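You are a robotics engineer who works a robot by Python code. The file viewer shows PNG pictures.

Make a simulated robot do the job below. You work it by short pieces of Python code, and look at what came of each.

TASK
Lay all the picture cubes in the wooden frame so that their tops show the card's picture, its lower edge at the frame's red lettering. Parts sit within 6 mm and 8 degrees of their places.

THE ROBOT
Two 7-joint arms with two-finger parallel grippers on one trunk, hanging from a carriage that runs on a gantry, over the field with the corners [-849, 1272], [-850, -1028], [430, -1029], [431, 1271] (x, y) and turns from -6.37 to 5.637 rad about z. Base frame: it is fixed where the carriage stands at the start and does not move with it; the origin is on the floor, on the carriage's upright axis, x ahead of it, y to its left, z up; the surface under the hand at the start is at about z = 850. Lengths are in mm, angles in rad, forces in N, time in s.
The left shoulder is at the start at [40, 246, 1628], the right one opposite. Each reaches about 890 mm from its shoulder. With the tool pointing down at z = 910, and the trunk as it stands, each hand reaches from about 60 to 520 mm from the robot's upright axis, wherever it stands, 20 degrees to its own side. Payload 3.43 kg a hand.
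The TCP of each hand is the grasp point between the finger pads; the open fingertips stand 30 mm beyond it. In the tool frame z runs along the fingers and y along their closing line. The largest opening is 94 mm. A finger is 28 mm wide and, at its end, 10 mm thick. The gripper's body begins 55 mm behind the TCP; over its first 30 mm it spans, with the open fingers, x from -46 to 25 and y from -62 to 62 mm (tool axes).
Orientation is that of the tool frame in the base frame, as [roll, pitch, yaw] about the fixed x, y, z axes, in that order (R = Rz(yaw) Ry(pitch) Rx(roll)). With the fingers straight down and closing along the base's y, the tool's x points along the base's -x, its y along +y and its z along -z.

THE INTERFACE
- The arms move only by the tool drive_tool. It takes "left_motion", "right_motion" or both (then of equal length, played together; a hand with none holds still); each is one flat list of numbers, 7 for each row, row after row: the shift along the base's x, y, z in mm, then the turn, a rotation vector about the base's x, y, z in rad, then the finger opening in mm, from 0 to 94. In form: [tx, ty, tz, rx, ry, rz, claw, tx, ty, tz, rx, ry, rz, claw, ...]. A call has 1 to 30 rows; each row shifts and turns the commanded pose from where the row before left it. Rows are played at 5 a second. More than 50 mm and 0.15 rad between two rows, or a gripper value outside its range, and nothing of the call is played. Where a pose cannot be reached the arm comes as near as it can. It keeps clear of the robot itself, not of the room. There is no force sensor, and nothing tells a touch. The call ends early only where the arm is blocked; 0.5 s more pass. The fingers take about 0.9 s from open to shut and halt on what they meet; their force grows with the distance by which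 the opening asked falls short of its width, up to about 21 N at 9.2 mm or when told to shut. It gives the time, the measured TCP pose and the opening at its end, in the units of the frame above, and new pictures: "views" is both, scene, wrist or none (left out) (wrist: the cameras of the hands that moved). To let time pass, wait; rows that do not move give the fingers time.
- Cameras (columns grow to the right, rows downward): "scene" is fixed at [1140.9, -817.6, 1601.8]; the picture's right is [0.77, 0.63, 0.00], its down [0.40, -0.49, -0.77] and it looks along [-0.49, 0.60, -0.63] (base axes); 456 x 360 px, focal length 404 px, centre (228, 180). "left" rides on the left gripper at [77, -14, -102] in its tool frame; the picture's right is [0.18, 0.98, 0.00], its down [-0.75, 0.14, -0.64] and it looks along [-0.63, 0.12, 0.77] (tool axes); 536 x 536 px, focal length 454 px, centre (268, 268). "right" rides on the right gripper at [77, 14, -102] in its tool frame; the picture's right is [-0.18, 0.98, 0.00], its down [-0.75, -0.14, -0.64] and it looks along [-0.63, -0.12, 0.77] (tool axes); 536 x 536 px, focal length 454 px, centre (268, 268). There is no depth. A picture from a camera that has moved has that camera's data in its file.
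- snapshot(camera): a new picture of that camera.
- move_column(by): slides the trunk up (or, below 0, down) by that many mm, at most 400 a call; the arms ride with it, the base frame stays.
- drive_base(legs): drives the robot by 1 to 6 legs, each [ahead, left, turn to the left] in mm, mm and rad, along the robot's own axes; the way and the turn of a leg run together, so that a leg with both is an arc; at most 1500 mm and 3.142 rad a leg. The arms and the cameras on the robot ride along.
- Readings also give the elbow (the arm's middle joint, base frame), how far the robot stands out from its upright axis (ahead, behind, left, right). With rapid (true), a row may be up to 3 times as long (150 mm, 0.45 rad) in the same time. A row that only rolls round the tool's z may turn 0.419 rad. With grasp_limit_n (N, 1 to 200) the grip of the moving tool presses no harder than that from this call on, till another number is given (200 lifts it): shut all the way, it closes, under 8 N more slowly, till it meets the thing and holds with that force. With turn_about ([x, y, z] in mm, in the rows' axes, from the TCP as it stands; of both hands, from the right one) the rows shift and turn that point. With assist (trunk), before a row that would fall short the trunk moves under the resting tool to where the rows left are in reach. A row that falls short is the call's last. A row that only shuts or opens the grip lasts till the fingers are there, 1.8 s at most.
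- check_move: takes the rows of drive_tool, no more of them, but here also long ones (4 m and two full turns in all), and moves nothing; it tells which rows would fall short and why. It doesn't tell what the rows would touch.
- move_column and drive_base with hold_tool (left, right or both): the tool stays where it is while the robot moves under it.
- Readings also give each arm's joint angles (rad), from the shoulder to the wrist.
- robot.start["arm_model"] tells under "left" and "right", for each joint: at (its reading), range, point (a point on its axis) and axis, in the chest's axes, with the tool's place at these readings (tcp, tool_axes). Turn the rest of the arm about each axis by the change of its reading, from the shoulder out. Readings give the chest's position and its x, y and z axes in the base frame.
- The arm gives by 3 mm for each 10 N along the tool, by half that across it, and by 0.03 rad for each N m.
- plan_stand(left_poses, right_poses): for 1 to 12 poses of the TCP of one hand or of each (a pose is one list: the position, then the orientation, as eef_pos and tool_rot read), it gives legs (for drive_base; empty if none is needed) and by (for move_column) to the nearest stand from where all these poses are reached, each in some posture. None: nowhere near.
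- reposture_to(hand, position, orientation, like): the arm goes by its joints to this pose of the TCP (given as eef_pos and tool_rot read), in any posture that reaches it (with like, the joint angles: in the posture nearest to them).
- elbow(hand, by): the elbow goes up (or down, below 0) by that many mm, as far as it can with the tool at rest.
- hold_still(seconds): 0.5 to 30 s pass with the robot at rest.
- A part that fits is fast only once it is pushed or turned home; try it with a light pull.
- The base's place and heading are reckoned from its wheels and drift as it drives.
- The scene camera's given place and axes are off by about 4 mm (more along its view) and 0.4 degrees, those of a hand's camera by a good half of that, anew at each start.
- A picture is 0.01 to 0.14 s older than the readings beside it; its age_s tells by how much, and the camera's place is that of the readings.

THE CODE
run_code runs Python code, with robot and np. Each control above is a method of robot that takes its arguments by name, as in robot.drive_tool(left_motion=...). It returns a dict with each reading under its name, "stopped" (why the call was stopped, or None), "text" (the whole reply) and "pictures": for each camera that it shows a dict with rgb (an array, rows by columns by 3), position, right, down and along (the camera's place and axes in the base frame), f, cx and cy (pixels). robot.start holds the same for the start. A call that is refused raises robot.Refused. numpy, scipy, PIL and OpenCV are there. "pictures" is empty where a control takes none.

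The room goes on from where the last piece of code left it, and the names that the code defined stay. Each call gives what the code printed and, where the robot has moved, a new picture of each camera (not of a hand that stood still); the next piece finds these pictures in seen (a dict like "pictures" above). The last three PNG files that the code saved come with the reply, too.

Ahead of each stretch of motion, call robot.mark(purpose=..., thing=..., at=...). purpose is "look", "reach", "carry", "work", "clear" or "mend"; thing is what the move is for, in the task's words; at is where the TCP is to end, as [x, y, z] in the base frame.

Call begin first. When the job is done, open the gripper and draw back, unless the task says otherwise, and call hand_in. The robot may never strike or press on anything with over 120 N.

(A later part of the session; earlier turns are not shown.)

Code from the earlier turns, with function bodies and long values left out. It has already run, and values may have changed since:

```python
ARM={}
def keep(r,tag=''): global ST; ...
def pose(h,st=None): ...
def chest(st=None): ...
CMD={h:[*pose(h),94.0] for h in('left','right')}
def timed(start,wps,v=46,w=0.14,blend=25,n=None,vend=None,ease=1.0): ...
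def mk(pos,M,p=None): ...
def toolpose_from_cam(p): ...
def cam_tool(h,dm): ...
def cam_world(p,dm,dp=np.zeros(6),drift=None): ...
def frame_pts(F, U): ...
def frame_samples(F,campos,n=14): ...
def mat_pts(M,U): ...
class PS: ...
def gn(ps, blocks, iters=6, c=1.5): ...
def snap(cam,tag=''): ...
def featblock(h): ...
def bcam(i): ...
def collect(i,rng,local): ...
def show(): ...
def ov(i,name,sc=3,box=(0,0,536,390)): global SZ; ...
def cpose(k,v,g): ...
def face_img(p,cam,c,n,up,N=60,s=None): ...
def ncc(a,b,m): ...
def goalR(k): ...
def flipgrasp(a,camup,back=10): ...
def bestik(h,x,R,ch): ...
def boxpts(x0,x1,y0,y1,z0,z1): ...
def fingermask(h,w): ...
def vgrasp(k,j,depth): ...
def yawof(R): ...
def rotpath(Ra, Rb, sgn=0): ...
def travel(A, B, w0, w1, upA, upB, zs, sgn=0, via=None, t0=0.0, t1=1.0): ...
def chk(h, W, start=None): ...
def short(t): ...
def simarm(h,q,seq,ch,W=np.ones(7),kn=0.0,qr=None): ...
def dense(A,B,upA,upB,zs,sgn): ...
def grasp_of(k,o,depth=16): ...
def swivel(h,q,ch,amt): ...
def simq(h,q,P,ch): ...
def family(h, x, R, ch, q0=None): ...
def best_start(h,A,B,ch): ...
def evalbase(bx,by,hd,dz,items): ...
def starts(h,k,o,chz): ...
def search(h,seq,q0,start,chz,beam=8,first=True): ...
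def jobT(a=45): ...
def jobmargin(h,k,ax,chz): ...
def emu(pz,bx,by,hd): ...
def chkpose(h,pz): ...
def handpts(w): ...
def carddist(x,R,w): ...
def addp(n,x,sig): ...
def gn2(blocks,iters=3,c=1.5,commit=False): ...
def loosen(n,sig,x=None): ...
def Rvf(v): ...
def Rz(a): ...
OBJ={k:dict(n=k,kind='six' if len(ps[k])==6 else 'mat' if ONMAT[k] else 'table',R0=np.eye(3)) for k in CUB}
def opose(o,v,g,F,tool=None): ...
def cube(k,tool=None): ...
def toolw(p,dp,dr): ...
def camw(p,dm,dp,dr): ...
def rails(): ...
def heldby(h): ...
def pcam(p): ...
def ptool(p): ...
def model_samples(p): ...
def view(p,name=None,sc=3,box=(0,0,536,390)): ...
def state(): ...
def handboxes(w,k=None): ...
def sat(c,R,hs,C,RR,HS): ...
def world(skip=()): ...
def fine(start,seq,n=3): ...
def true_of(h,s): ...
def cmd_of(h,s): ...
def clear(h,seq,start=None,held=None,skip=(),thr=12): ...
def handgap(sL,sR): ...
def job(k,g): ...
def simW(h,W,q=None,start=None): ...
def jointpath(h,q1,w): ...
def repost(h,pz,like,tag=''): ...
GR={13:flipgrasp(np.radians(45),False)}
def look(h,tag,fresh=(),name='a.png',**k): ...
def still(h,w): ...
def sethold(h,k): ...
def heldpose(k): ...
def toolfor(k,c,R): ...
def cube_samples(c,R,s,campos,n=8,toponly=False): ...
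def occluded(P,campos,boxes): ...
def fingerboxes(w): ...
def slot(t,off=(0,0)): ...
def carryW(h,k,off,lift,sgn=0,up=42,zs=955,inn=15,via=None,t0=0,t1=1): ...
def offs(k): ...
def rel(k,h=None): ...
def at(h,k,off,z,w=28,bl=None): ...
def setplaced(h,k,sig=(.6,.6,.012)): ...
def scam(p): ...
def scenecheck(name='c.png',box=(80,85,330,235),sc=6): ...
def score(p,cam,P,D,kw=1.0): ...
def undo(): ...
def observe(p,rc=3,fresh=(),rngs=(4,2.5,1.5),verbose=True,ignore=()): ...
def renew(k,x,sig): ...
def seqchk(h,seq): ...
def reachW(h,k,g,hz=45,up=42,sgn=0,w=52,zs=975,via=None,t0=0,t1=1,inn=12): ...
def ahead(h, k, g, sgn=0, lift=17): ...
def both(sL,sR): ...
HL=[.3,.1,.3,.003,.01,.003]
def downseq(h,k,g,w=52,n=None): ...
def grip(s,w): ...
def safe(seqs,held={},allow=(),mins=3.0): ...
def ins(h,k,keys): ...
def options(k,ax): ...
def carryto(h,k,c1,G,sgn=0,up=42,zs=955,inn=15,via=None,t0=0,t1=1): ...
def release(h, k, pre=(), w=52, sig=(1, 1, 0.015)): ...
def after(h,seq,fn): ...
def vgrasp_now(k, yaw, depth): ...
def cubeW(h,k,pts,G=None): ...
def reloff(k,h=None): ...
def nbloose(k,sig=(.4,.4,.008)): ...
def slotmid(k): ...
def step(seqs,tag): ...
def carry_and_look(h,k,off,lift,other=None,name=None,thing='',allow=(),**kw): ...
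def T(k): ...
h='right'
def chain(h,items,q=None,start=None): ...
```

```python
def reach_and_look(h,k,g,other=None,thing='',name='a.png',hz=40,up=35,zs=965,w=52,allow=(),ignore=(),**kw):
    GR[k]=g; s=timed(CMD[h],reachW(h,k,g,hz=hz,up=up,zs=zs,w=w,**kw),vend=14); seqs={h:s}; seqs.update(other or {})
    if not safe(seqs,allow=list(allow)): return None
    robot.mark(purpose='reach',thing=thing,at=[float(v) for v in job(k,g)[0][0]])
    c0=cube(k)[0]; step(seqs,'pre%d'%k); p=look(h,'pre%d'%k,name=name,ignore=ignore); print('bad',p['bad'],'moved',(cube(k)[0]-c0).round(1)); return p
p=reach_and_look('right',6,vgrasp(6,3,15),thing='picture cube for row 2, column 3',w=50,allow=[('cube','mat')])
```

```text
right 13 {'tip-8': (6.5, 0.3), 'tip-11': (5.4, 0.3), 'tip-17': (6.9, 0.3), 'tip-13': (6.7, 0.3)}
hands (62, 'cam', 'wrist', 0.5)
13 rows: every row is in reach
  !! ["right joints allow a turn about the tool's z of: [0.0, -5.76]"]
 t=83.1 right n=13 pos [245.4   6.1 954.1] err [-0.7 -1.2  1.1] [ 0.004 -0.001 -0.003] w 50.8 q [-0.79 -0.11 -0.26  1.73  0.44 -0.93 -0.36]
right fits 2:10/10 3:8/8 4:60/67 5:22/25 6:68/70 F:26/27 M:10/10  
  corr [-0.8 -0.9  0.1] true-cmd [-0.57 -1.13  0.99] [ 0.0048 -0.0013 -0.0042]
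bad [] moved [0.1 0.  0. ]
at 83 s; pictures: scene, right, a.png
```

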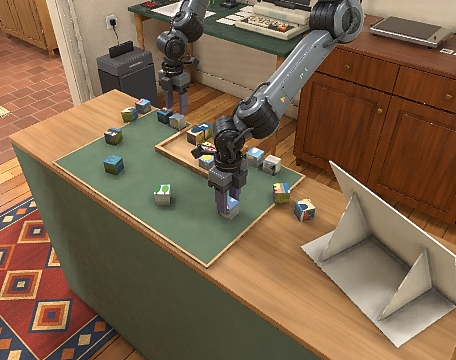

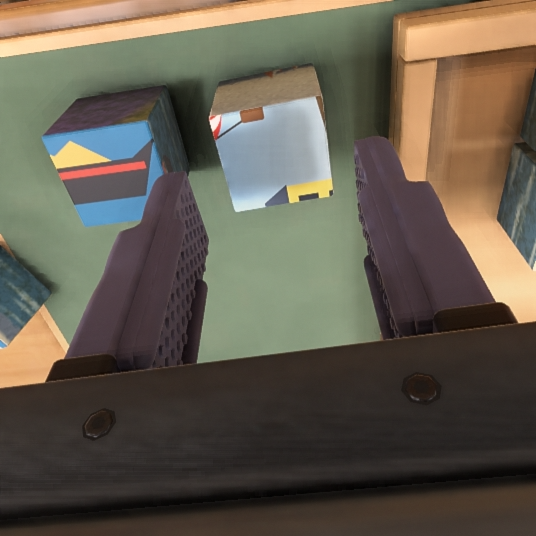

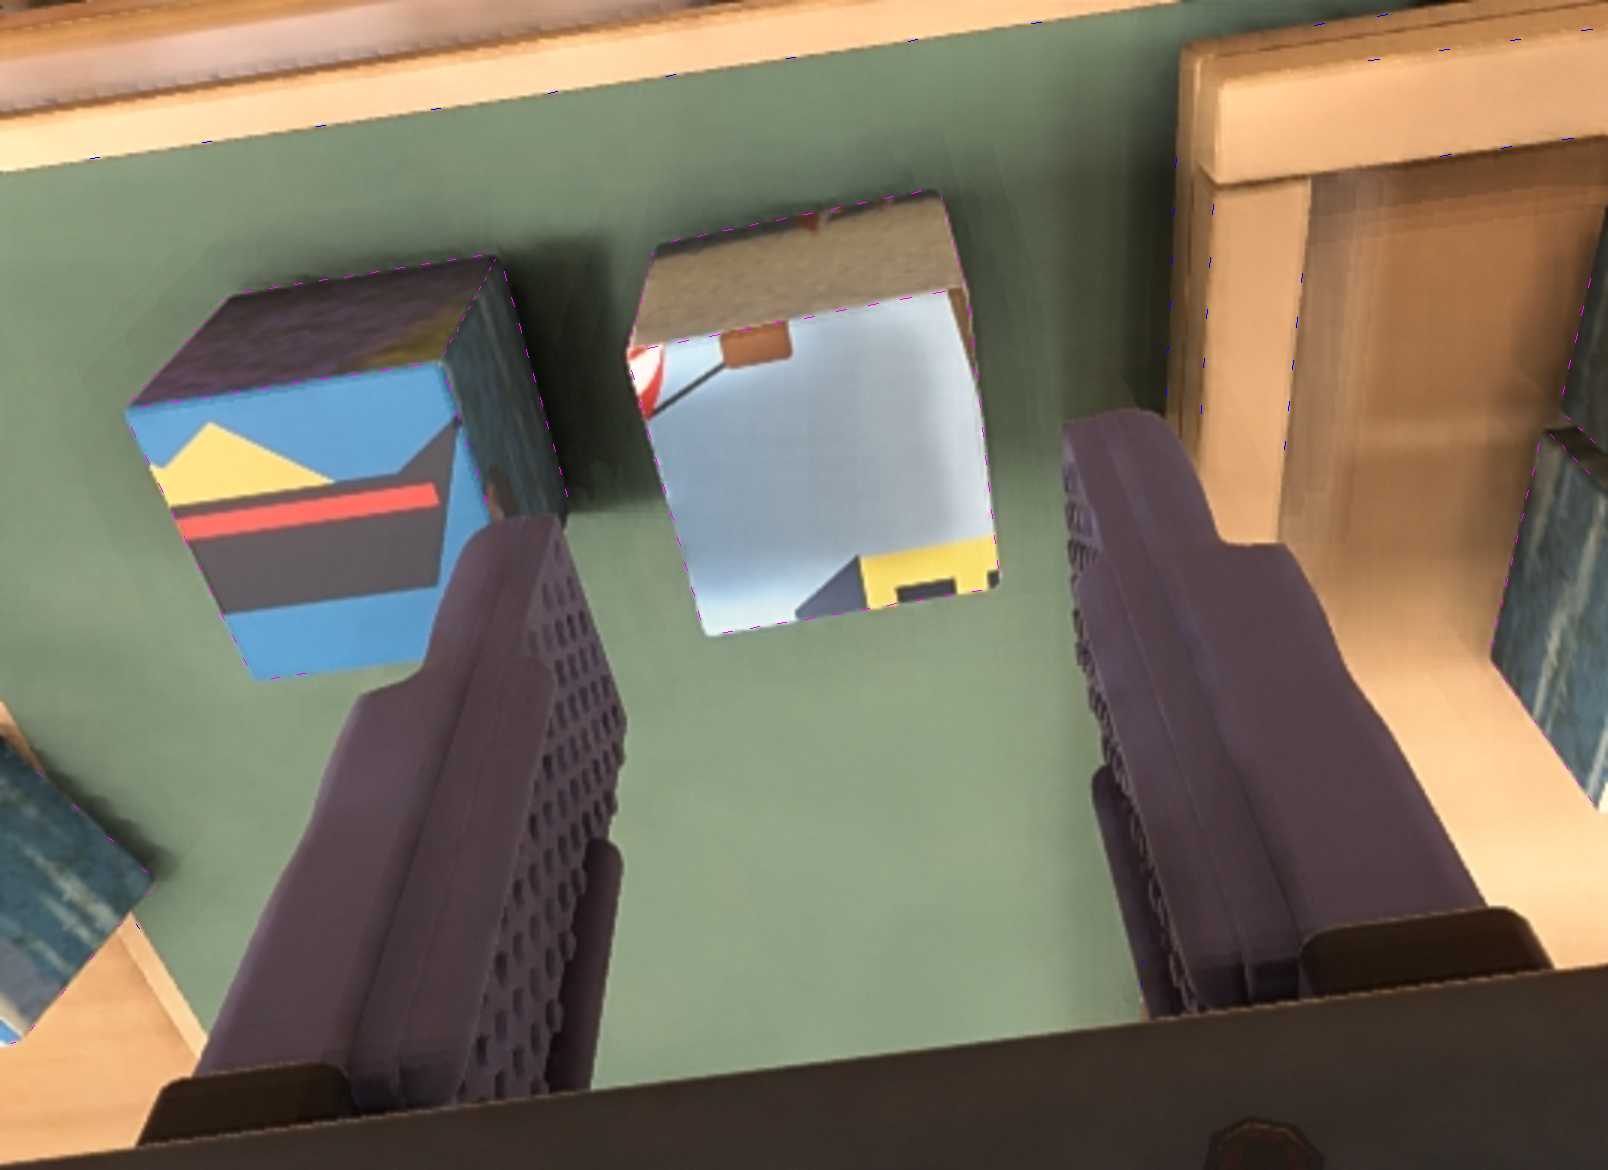

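```python
def pick(h,k,w=52,other=None,thing='',allow=(),name=None,mins=2.5):
    s=downseq(h,k,GR[k],w=w); seqs={h:s}; seqs.update(other or {})
    if not safe(seqs,allow=list(allow),mins=mins): return None
    robot.mark(purpose='reach',thing=thing,at=[float(v) for v in s[-1][0]])
    seqs[h]=s+[grip(s,28)]
    step(seqs,'grip%d'%k); sethold(h,k); p=look(h,'grip%d'%k,fresh=(k,),name=name); print('bad',p['bad'],'w',ST[h+'_width'])
    return p if 37<ST[h+'_width']<41 and k not in p['bad'] else None
p=pick('right',6,w=50,thing='picture cube for row 2, column 3')
if p: p=carry_and_look('right',6,(-4,-2),15,name='a.png',thing='picture cube for row 2, column 3',allow=[('tip',4)])
```

```text
right 5 {'tip-4': (4.5, 5.0), 'tip-6': (5.1, 2.3), 'finger-4': (7.1, 5.0), 'finger-6': (7.1, 5.0)}
hands (252, 'cam', 'body', 0.5)
5 rows: every row is in reach
  !! ["right joints allow a turn about the tool's z of: [0.0, -5.585]"]
 t=85.3 right n=6 pos [244.9   6.2 912.3] err [-1.1 -1.6  0.4] [ 0.001 -0.002 -0.002] w 39.0 q [-0.72 -0.13 -0.2   1.56  0.34 -0.83 -0.3 ]
right fits 4:50/55 6:46/47 F:20/20 M:12/12  
  corr [-1.8 -1.1  0.7] true-cmd [-0.79 -1.26  0.07] [ 0.0031  0.0015 -0.005 ] held 6 [ 0.218 -0.056 33.949 -0.003 -0.004 -0.001]
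bad [] w 39.0
right 14 {'tip-4': (9.4, 0.3), 'cube-mat': (7.4, 0.3), 'cube-5': (-1.4, 11.7), 'cube-11': (5.6, 13.7), 'tip-5': (6.1, 13.3), 'tip-11': (11.0, 14.0)}
hands (99, 'cam', 'wrist', 14.0)
14 rows: every row is in reach
NOT SAFE
at 85 s; pictures: scene, right
```

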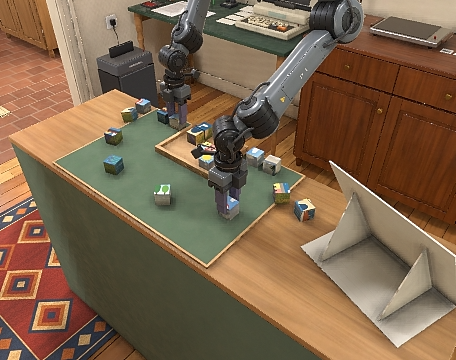

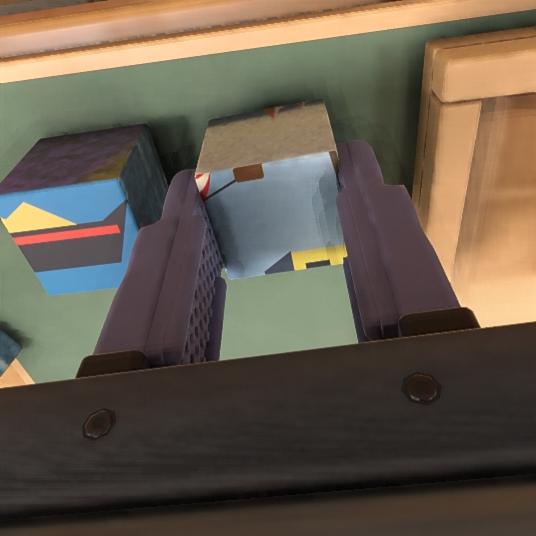

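```python
p=carry_and_look('right',6,(-4,-5),14,name='a.png',thing='picture cube for row 2, column 3',allow=[('tip',4)],inn=30,zs=955,via=[(320,-70,955)])
```

```text
right 15 {'tip-4': (9.4, 0.3), 'cube-mat': (7.3, 0.3), 'cube-5': (4.6, 12.7), 'cube-11': (5.6, 14.0), 'tip-11': (10.9, 15.0), 'tip-5': (6.1, 14.0)}
hands (99, 'cam', 'wrist', 15.0)
15 rows: every row is in reach
  !! ["right joints allow a turn about the tool's z of: [0.698, -4.538]"]
 t=88.7 right n=15 pos [406.9 -77.4 936.4] err [-0.7  0.3  0.4] [ 0.006 -0.004 -0.   ] w 39.0 q [-0.23  0.04 -0.96  1.34  0.42 -1.14 -1.06]
right fits 3:7/9 5:33/34 6:43/47 8:11/14 10:10/12 11:18/18 17:7/7 F:30/32  
  corr [-0.1  0.3  1.8] true-cmd [ 0.22  0.46 -0.05] [ 0.0014 -0.0027 -0.0019] held 6 [ 0.213 -0.108 33.936 -0.001 -0.005 -0.001]
cube 6 (1, 2) off [-2.84 -3.39 13.92] turn(deg) [-0.21 -0.32  0.16] [(None, 1.46), (None, None)]
at 89 s; pictures: scene, right, a.png
```

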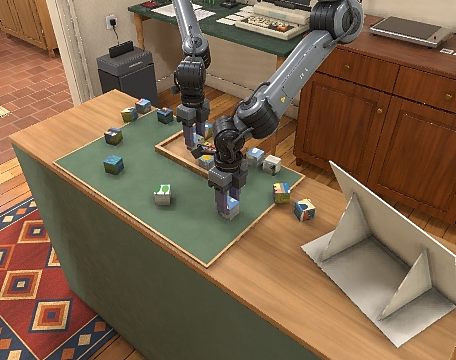

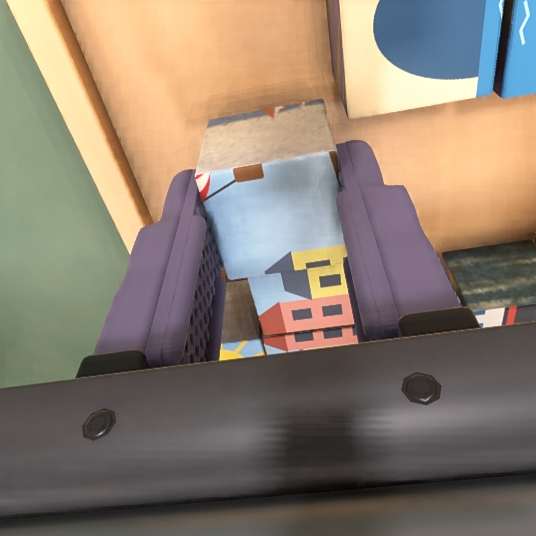

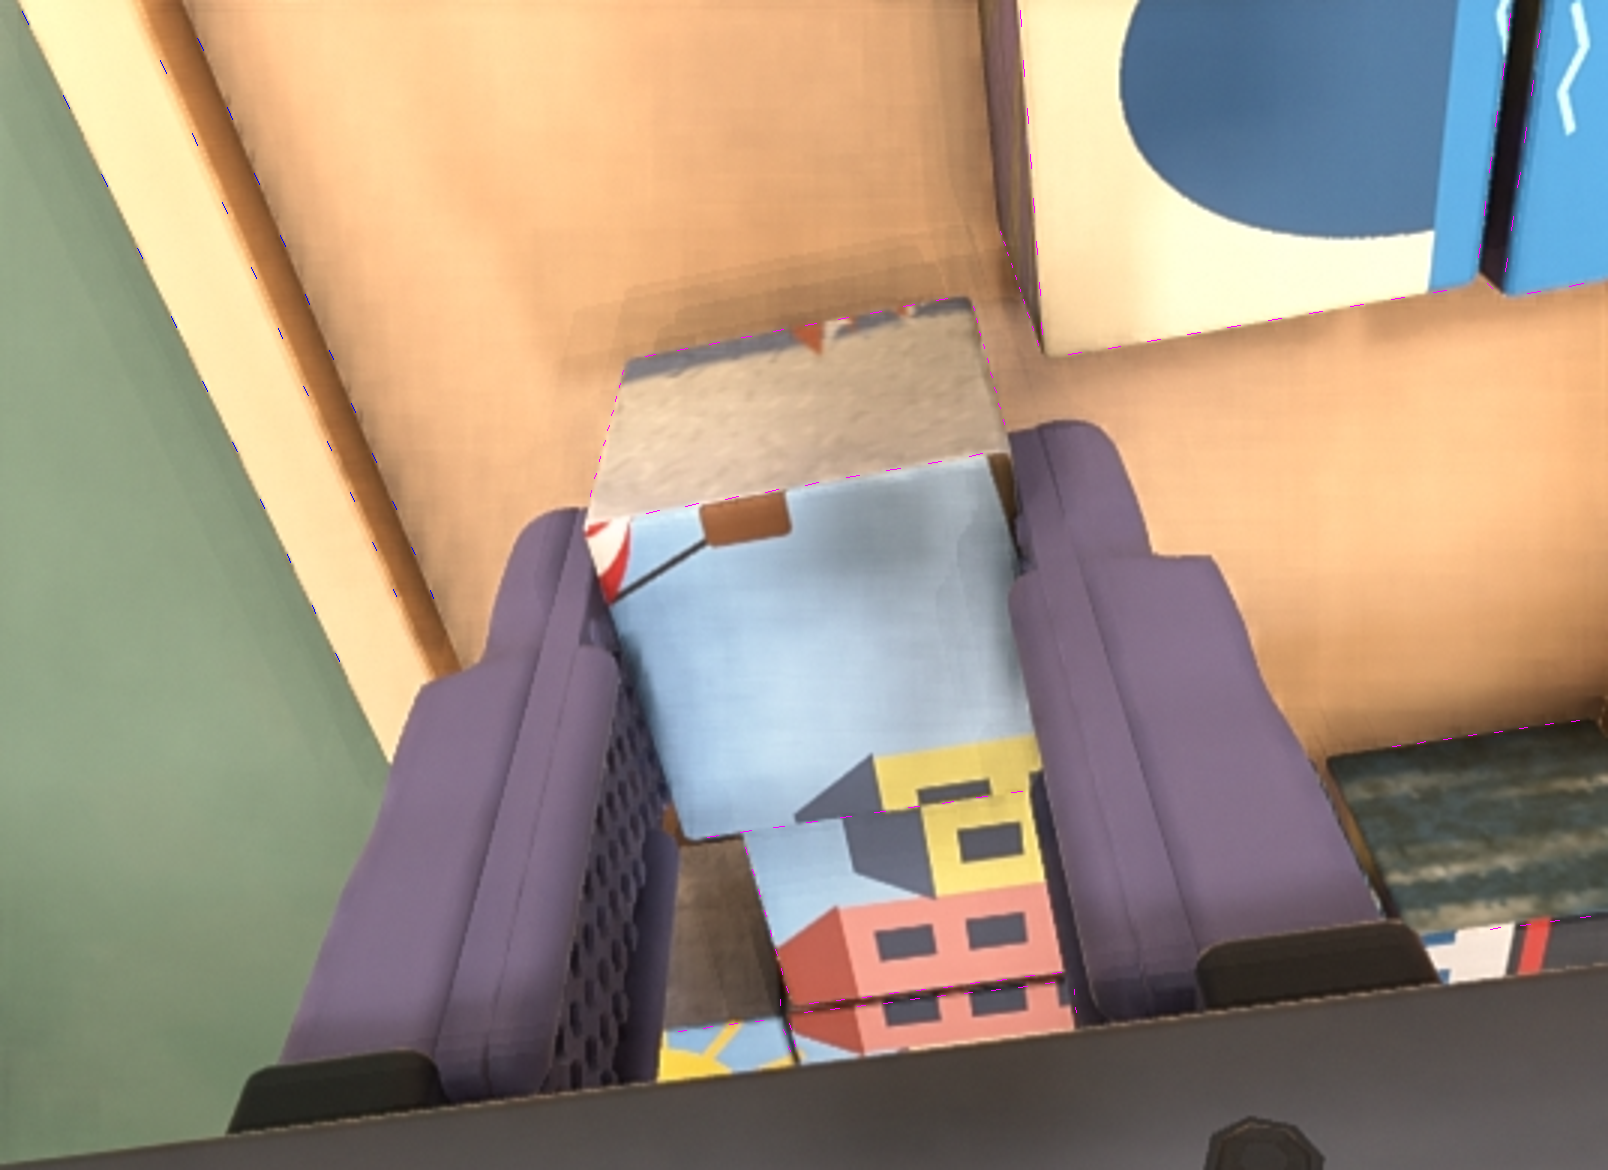

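```python
def put(h,k,keys,other=None,thing='',w=52,name='a.png',nb=()):
    pre=ins(h,k,keys); print(clear(h,pre+[grip(pre,w)],held=None,skip=(k,),thr=6)); print(seqchk(h,pre))
    robot.mark(purpose='carry',thing=thing,at=[float(v) for v in pre[-1][0]])
    seqs={h:release(h,k,pre,w=w)}; seqs.update(other or {}); nbloose(k)
    step(seqs,'put%d'%k); p=look(h,'put%d'%k,fresh=(k,),name=name); print('bad',p['bad'])
    for j in (k,)+tuple(nb): print(rel(j))
    return p
p=put('right',6,[((-2.2,-2.6),9),((-1.2,-1.6),4),((0.6,-1.2),1.2),((2.0,-1.2),0.2),((2.1,-1.2),0)],thing='picture cube for row 2, column 3',nb=(11,8,5))
```

```text
{('tip', 11): (4.8, 4.7)}
every row is in reach
  !! ["right joints allow a turn about the tool's z of: [0.698, -4.538]"]
 t=90.3 right n=6 pos [412.4 -76.8 921.8] err [-0.3 -1.2 -0.3] [-0.002 -0.001  0.004] w 52.1 q [-0.22  0.01 -0.96  1.26  0.41 -1.1  -1.05]
right fits 3:6/7 5:22/22 6:55/60 11:21/22 13:4/6 F:23/27  
  corr [-0.7  0.8  0.1] true-cmd [-0.08  0.54 -0.76] [-0.005   0.0013  0.002 ]
bad []
cube 6 (1, 2) off [ 1.62 -1.53 -0.1 ] turn(deg) [0.   0.   0.18]
cube 11 (1, 1) off [ 0.52 -0.17 -0.1 ] turn(deg) [0.   0.   0.25]
cube 8 (1, 0) off [ 0.51 -1.29 -0.1 ] turn(deg) [ 0.    0.   -0.38]
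cube 5 (2, 3) off [-2.86  0.08 -0.1 ] turn(deg) [ 0.    0.   -0.17]
at 90 s; pictures: scene, right, a.png
```

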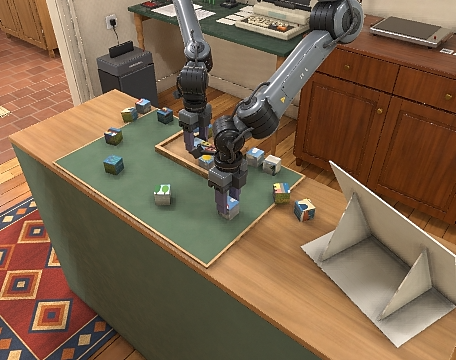

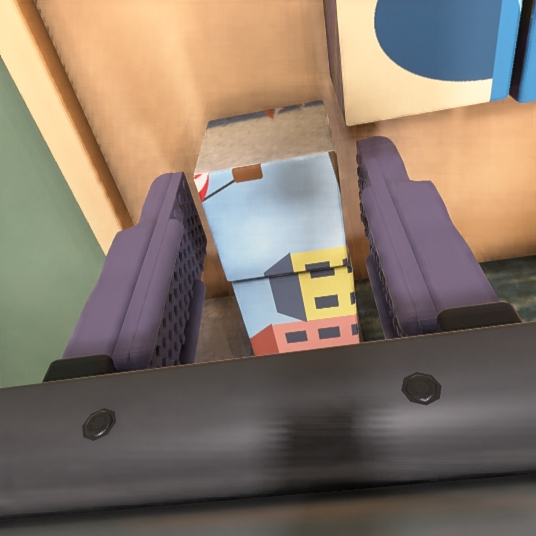

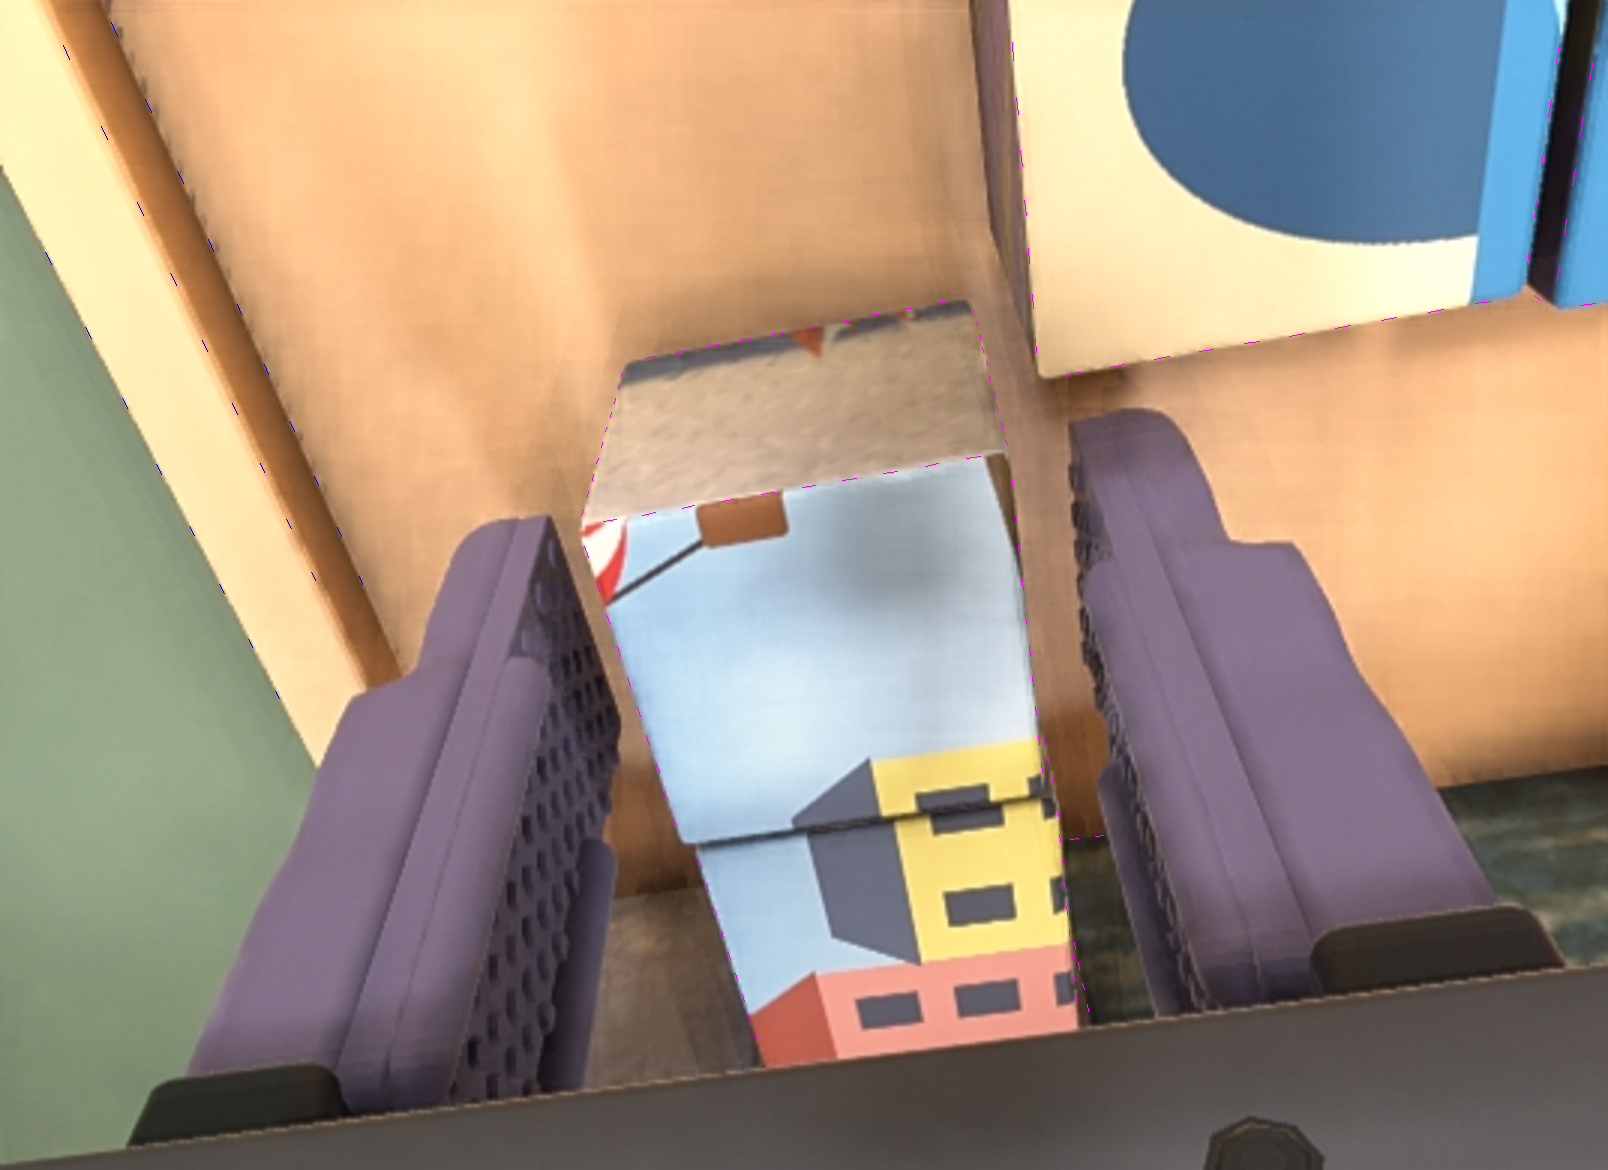

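```python
for it in ([(1,0,0,1),(2,1,0,0),(4,2,0,-1),(7,0,0,0),(9,0,0,0)],[(1,2,-1,1),(2,3,0,0),(4,2,-1,1),(7,0,0,0),(9,0,0,0)],[(1,2,1,-1),(2,3,0,0),(4,2,1,-1),(7,0,0,0),(9,0,0,0)],[(1,0,0,-1),(2,1,0,0),(4,2,0,1),(7,0,0,0),(9,0,0,0)]):
    chain('right',it); print()
for k in (1,2,4): c,R=cube(k); print(k,c.round(1),R.round(2).tolist())
W=carryW('left',14,np.array([-1.8,-7]),17,inn=25); print(simW('left',W)); s=timed(CMD['left'],W,vend=10); print(len(s),np.degrees(yawof(s[-1][1])),seqchk('left',s))
```

```text
1 0 7 180 10 25 m 0.36 0 0.18 6 el 228 300 [ 0.29  0.25 -1.41  1.28 -0.62 -0.99 -2.82]
2 1 115 180 10 12 m 0.2 6 0.08 6 el 304 357 [ 0.16  0.42 -1.49  1.49 -0.4  -1.04 -2.92]
4 2 -179 0 6 26 m 0.0 6 0.0 6 el 361 231 [-0.39  0.03 -1.    1.33  0.59 -1.   -1.17]
7 0 16 0 10 12 m 0.45 1 0.37 1 el 235 208 [-0.31 -0.03 -1.11  1.22  0.58 -1.03 -1.04]
9 0 16 90 10 13 m 0.38 1 0.36 1 el 213 221 [-0.11  0.43 -1.31  1.53 -0.   -1.09 -1.85]

1 2 -173 0 24 25 m 0.0 1 0.01 1 el 120 131 [-0.04  0.19 -1.01  1.33 -0.16 -1.14 -0.46]
2 3 -65 0 10 12 m 0.46 4 0.48 0 el 289 292 [-0.22  0.34 -1.05  1.5   0.07 -1.1  -0.6 ]
4 2 -179 0 24 26 m 0.0 1 0.0 1 el 117 119 [-0.22  0.16 -1.22  1.36  0.35 -1.11 -0.72]
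7 0 16 0 10 12 m 0.58 1 0.47 1 el 276 240 [-0.16  0.07 -1.3   1.26  0.31 -1.13 -0.61]
9 0 16 90 10 13 m 0.47 1 0.46 1 el 245 251 [ 0.07  0.45 -1.51  1.53 -0.2  -1.07 -1.5 ]

1 2 -173 0 25 27 m 0.0 6 0.0 6 el 228 289 [-0.01  0.21 -1.05  1.33 -0.22 -1.14 -0.36]
2 3 -65 0 10 12 m 0.48 4 0.51 0 el 293 336 [-0.18  0.36 -1.1   1.5   0.01 -1.1  -0.5 ]
4 2 -179 0 25 26 m 0.37 2 0.36 2 el 344 279 [-0.17  0.19 -1.27  1.37  0.26 -1.12 -0.58]
7 0 16 0 10 12 m 0.6 1 0.49 1 el 284 246 [-0.12  0.09 -1.34  1.26  0.23 -1.14 -0.48]
9 0 16 90 10 13 m 0.5 1 0.49 1 el 251 259 [ 0.12  0.45 -1.56  1.52 -0.25 -1.07 -1.41]

1 0 7 180 10 27 m 0.36 0 0.0 1 el 228 104 [-0.39 -0.4  -0.29  1.26  0.74 -0.82  1.07]
2 1 115 180 10 12 m 0.0 1 0.0 1 el 104 130 [-0.44  0.13 -0.76  1.49  0.42 -1.03  1.9 ]
4 2 -179 0 6 26 m 0.39 0 0.41 0 el 273 287 [ 0.2   0.21 -1.65  1.35 -0.4  -1.09  0.39]
7 0 16 0 10 12 m 0.63 1 0.49 1 el 292 245 [ 0.21  0.09 -1.68  1.24 -0.45 -1.09  0.46]
9 0 16 90 10 13 m 0.5 1 0.47 4 el 250 295 [ 0.5   0.31 -2.04  1.5  -0.53 -0.93 -0.71]

1 [ 61.7  10.7 869.5] [[0.99, -0.12, 0.0], [0.12, 0.99, 0.0], [0.0, 0.0, 1.0]]
2 [ 78.4 -66.8 875.4] [[0.88, -0.42, -0.23], [0.43, 0.9, 0.0], [0.21, -0.1, 0.97]]
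4 [183.5   6.8 877.8] [[1.0, -0.02, 0.0], [0.02, 1.0, 0.0], [0.0, 0.0, 1.0]]
(array([ 0.15,  0.27, -1.19,  1.37, -0.55, -1.1 ,  1.75]), array([0.9 , 0.68, 1.37, 0.88, 0.81, 0.79, 0.64]), 309)
15 -90.00978307293205 left hand short: row 8, 9, 10, 11, 12, 13, 14 (row 8: the arm would meet the other arm; short by 18.0 mm and 0.105 rad; the last pose is in reach with the trunk moved by -250.0 mm)
at 90 s; pictures: scene
```

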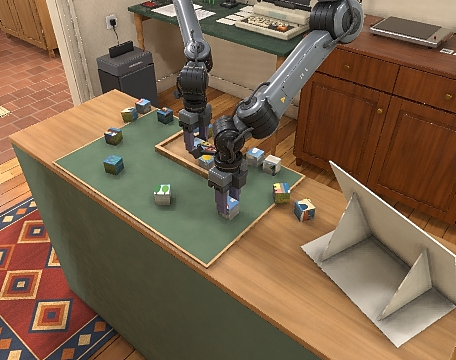

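```python
def duo(hc,k,off,lift,hr,k2,g2,delay=0,ckw={},rkw={},thing='',allow=(),names=('a.png','b.png'),ignore=()):
    GR[k2]=g2; rk=dict(hz=40,up=35,zs=965,w=52); rk.update(rkw)
    sr=timed(CMD[hr],reachW(hr,k2,g2,**rk),vend=14)
    sc=[list(CMD[hc])]*delay+timed(CMD[hc],carryW(hc,k,np.array(off,float),lift,**ckw),vend=10)
    seqs={hc:sc,hr:sr}
    if not safe(seqs,allow=[('cube','mat'),('cube','table')]+list(allow)): return None
    robot.mark(purpose='carry',thing=thing,at=[float(v) for v in sc[-1][0]])
    c0=cube(k2)[0]; step(seqs,'hov%d'%k); loosen(OBJ[k]['n'],HL)
    p=look(hc,'hov%d'%k,fresh=(k,),name=names[0]); print('bad',p['bad']); print(rel(k,hc),slotmid(k))
    p2=look(hr,'pre%d'%k2,name=names[1],ignore=ignore); print('bad',p2['bad'],'moved',(cube(k2)[0]-c0).round(1)); return p,p2
r=duo('left',14,(-1.8,-7),17,'right',1,vgrasp(1,0,15),delay=0,ckw=dict(inn=22),thing='picture cube for row 1, column 3; other hand goes to the next cube')
```

```text
left 15 {'cube-mat': (7.5, 0.3), 'cube-6': (6.6, 14.0), 'cube-11': (7.9, 14.0), 'tip-6': (11.3, 14.0), 'cube-rail2': (6.0, 15.0)}
right 11 {'tip-6': (5.7, 0.3), 'tip-11': (6.9, 0.3), 'tip-5': (11.0, 1.0)}
hands (93, 'cam', 'wrist', 0.5)
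15 rows: every row is in reach
  !! ["left joints allow a turn about the tool's z of: [6.109, -2.967]", "right joints allow a turn about the tool's z of: [1.571, -2.793]"]
 t=93.8 left n=15 pos [ 409.2 -122.3  940. ] err [2.3 0.7 2.8] [-0.004  0.005 -0.002] w 39.0 q [ 0.14  0.29 -1.19  1.39 -0.55 -1.11  1.74]
 t=93.8 right n=15 pos [ 60.3   9.3 945.4] err [-1.5 -0.8  0.1] [-0.006 -0.001 -0.001] w 52.1 q [-0.78  0.4  -0.04  1.71 -0.39 -0.85 -1.12]
left fits 6:22/26 8:8/10 11:22/24 14:30/34 17:27/30 F:20/20  
  corr [0.9 0.3 1. ] true-cmd [2.69 2.32 3.15] [-0.004   0.0035 -0.0013] held 14 [-1.062 -0.129 34.89   0.    -0.011 -0.003]
bad []
cube 14 (0, 2) off [-1.09 -6.79 17.33] turn(deg) [-0.79  0.28  0.14] [(None, None), (None, -0.6)]
right fits 1:69/70 2:41/44 4:28/29 M:9/9  
  corr [-0.7 -0.6  0.8] true-cmd [ 0.22  0.21 -0.01] [-0.0038  0.0015 -0.0011]
bad [] moved [ 0.2 -0.   0.3]
at 94 s; pictures: scene, right, left, a.png, b.png
```

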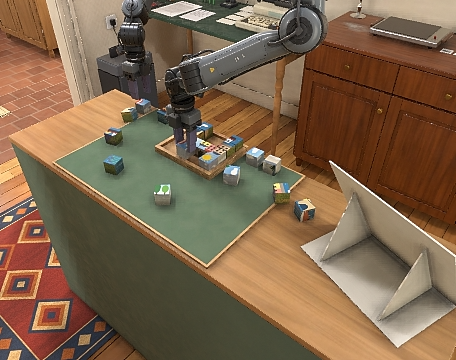

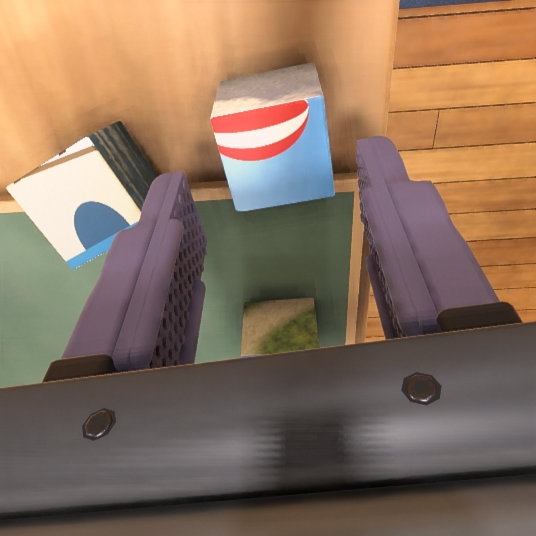

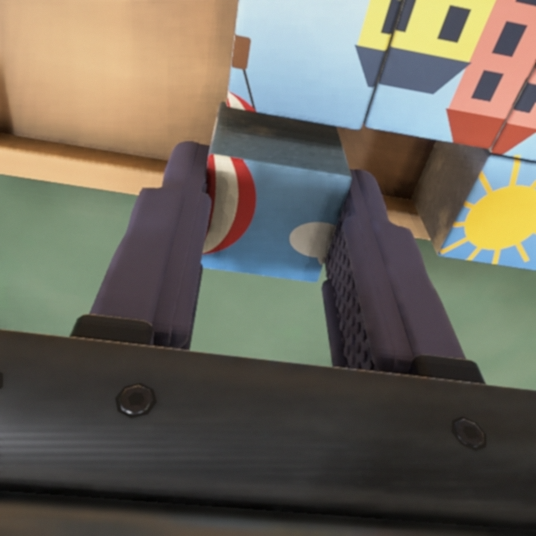

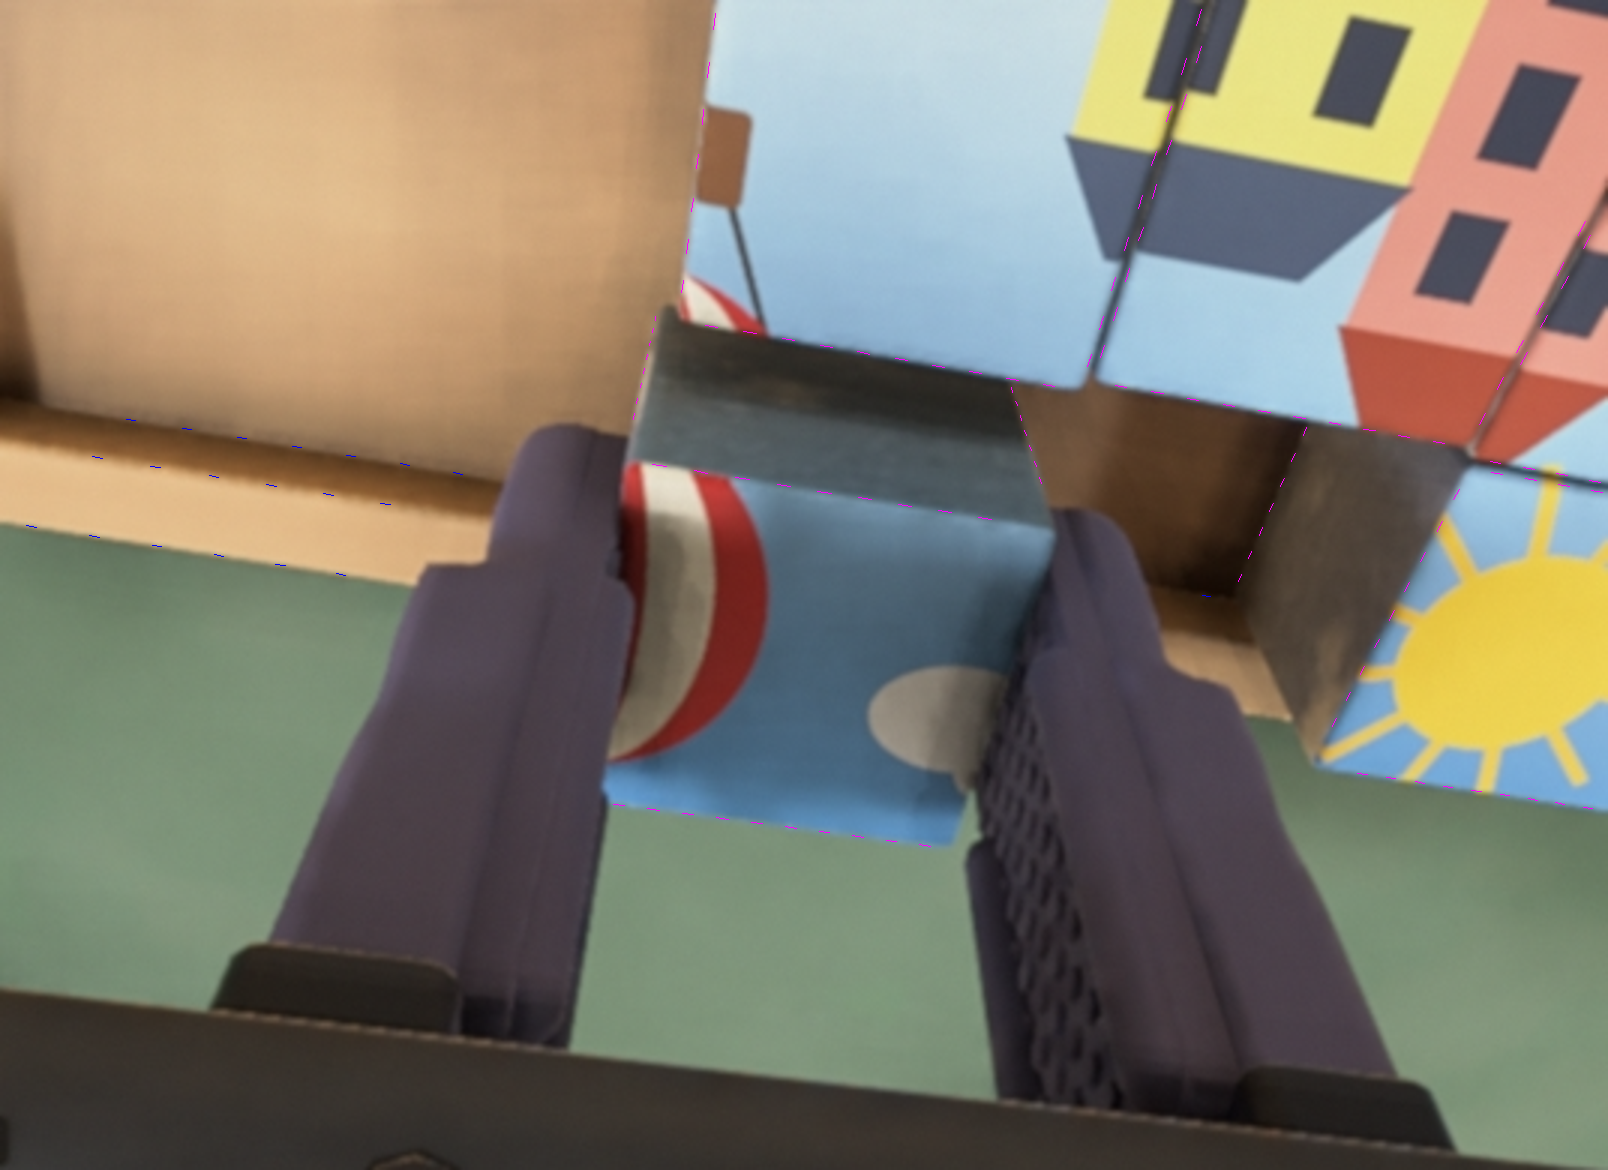

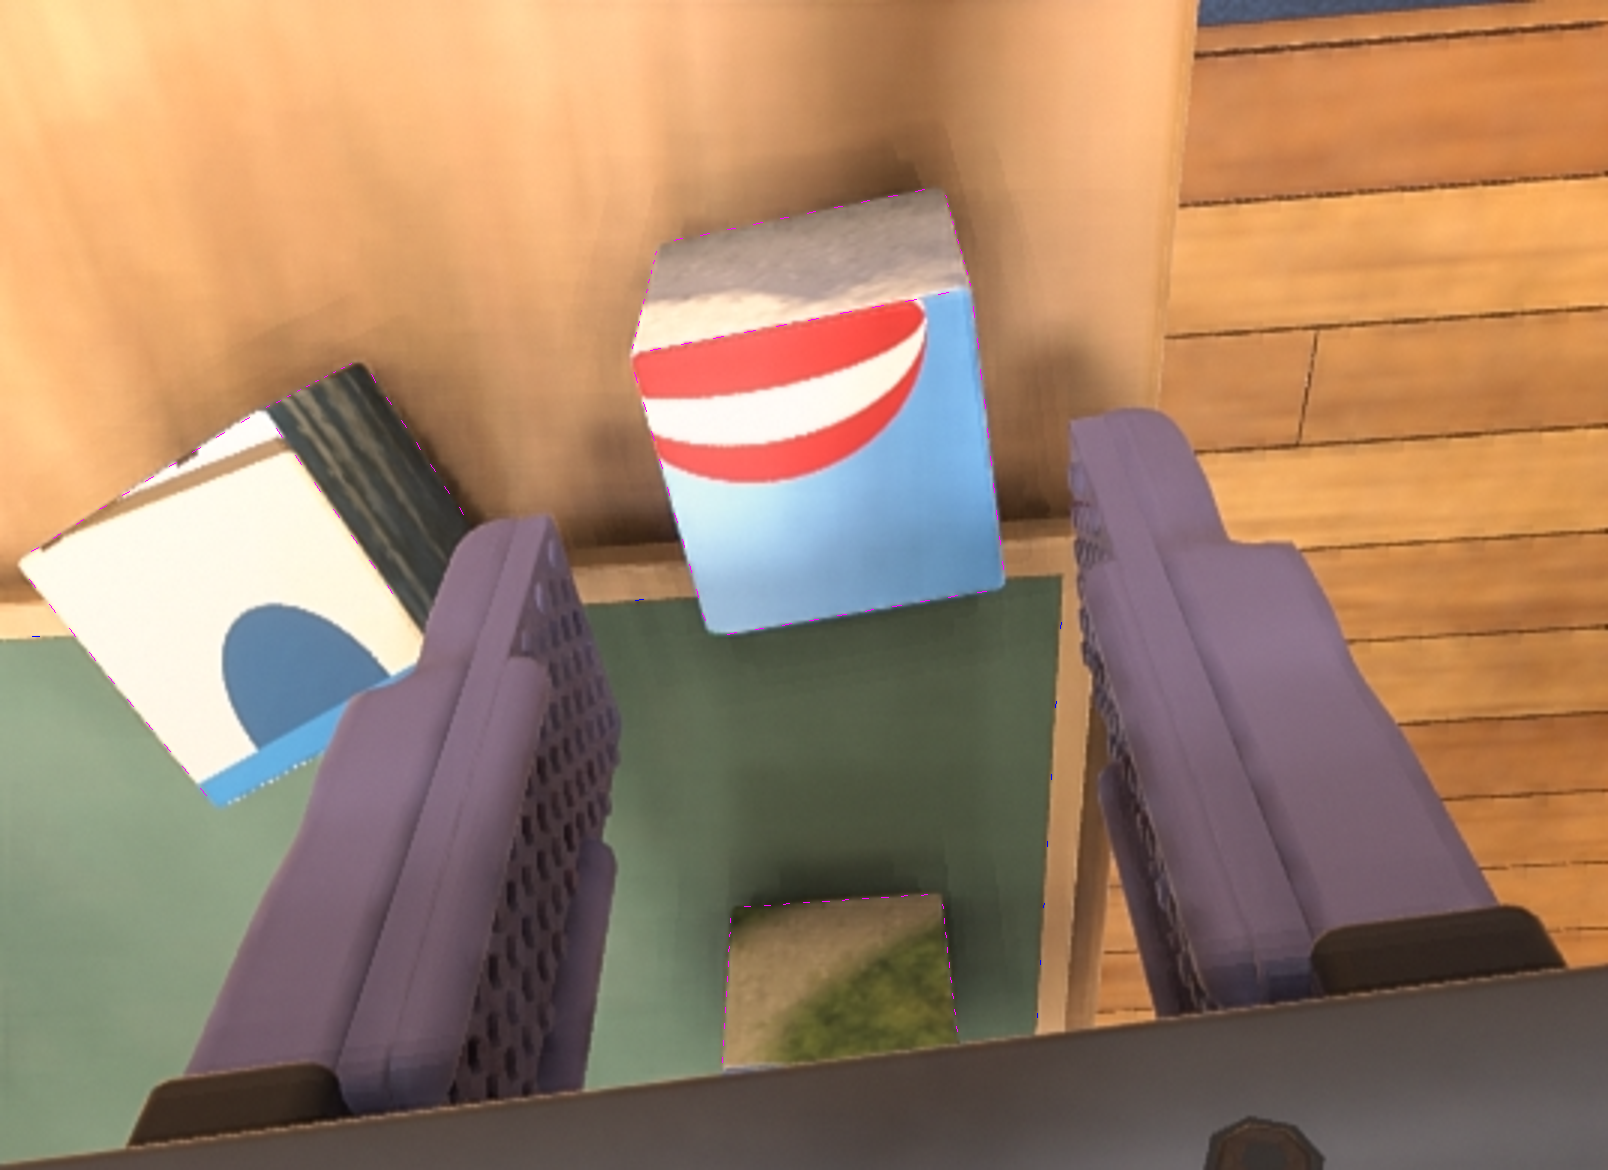

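```python
keys=[((-1.3,-3.2),16),((-1.3,-0.6),15),((-1.3,0.1),13),((-1.3,0.1),8),((-1.3,-0.2),3)]
sL=ins('left',14,keys); sR=downseq('right',1,GR[1]); 
print(clear('right',sR)); print(clear('left',sL,held=heldpose(14)))
robot.mark(purpose='carry',thing='picture cube for row 1, column 3; other hand grips the next cube',at=[float(v) for v in at('left',14,np.array([-1.3,-.5]),0)[0]])
nbloose(14,(.4,.8,.01)); step(both(sL+ins('left',14,[((-1.3,-0.4),0.3)]),sR+[grip(sR,28)]),'in14'); sethold('right',1); loosen(OBJ[14]['n'],HL)
p=look('left','in14',fresh=(14,6),name='a.png'); print(p['bad'],rel(14,'left'),rel(6))
p=look('right','grip1',fresh=(1,),name=None); print(p['bad'])
```

```text
{('tip', 1): (6.1, 2.0), ('finger', 2): (7.4, 3.7), ('finger', 1): (7.1, 5.0)}
{('tip', 6): (4.0, 4.0), ('tip', 11): (5.4, 3.0), ('cube', 6): (-0.5, 4.0), ('cube', 11): (3.7, 1.3), ('cube', 'rail2'): (1.2, 5.0), ('cube', 'floor'): (3.1, 5.0), ('finger', 6): (10.3, 5.0), ('finger', 11): (10.3, 5.0)}
  !! ["left joints allow a turn about the tool's z of: [6.109, -2.967]", "right joints allow a turn about the tool's z of: [1.571, -3.491]"]
 t=95.4 left n=6 pos [ 407.9 -114.7  922.3] err [1.4 2.4 2.1] [ 0.001  0.001 -0.001] w 39.0 q [ 0.14  0.26 -1.21  1.31 -0.52 -1.07  1.72]
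 t=95.4 right n=6 pos [ 60.9   9.3 905.3] err [-0.8 -1.1  0.4] [-0.003 -0.002 -0.003] w 39.3 q [-0.69  0.39 -0.11  1.54 -0.32 -0.77 -1.18]
left fits 6:26/31 11:29/32 14:22/27 17:20/20 F:14/14  
  corr [ 0.7 -0.5 -0.5] true-cmd [2.25 1.54 2.91] [0.001  0.0013 0.0004] held 14 [-1.239  0.145 35.04  -0.001 -0.015 -0.001]
[] cube 14 (0, 2) off [-1.39 -1.19 -0.13] turn(deg) [ 0.04 -0.17 -0.03] cube 6 (1, 2) off [ 2.15 -1.14 -0.1 ] turn(deg) [ 0.    0.   -0.04]
right fits 1:47/47 2:21/21  
  corr [ 0.3 -1.1 -0.2] true-cmd [ 0.53  0.44 -0.32] [-0.0023  0.0015 -0.0034] held 1 [ 0.075 -0.101 34.622 -0.    -0.005 -0.003]
[]
at 95 s; pictures: scene, right, left, a.png
```

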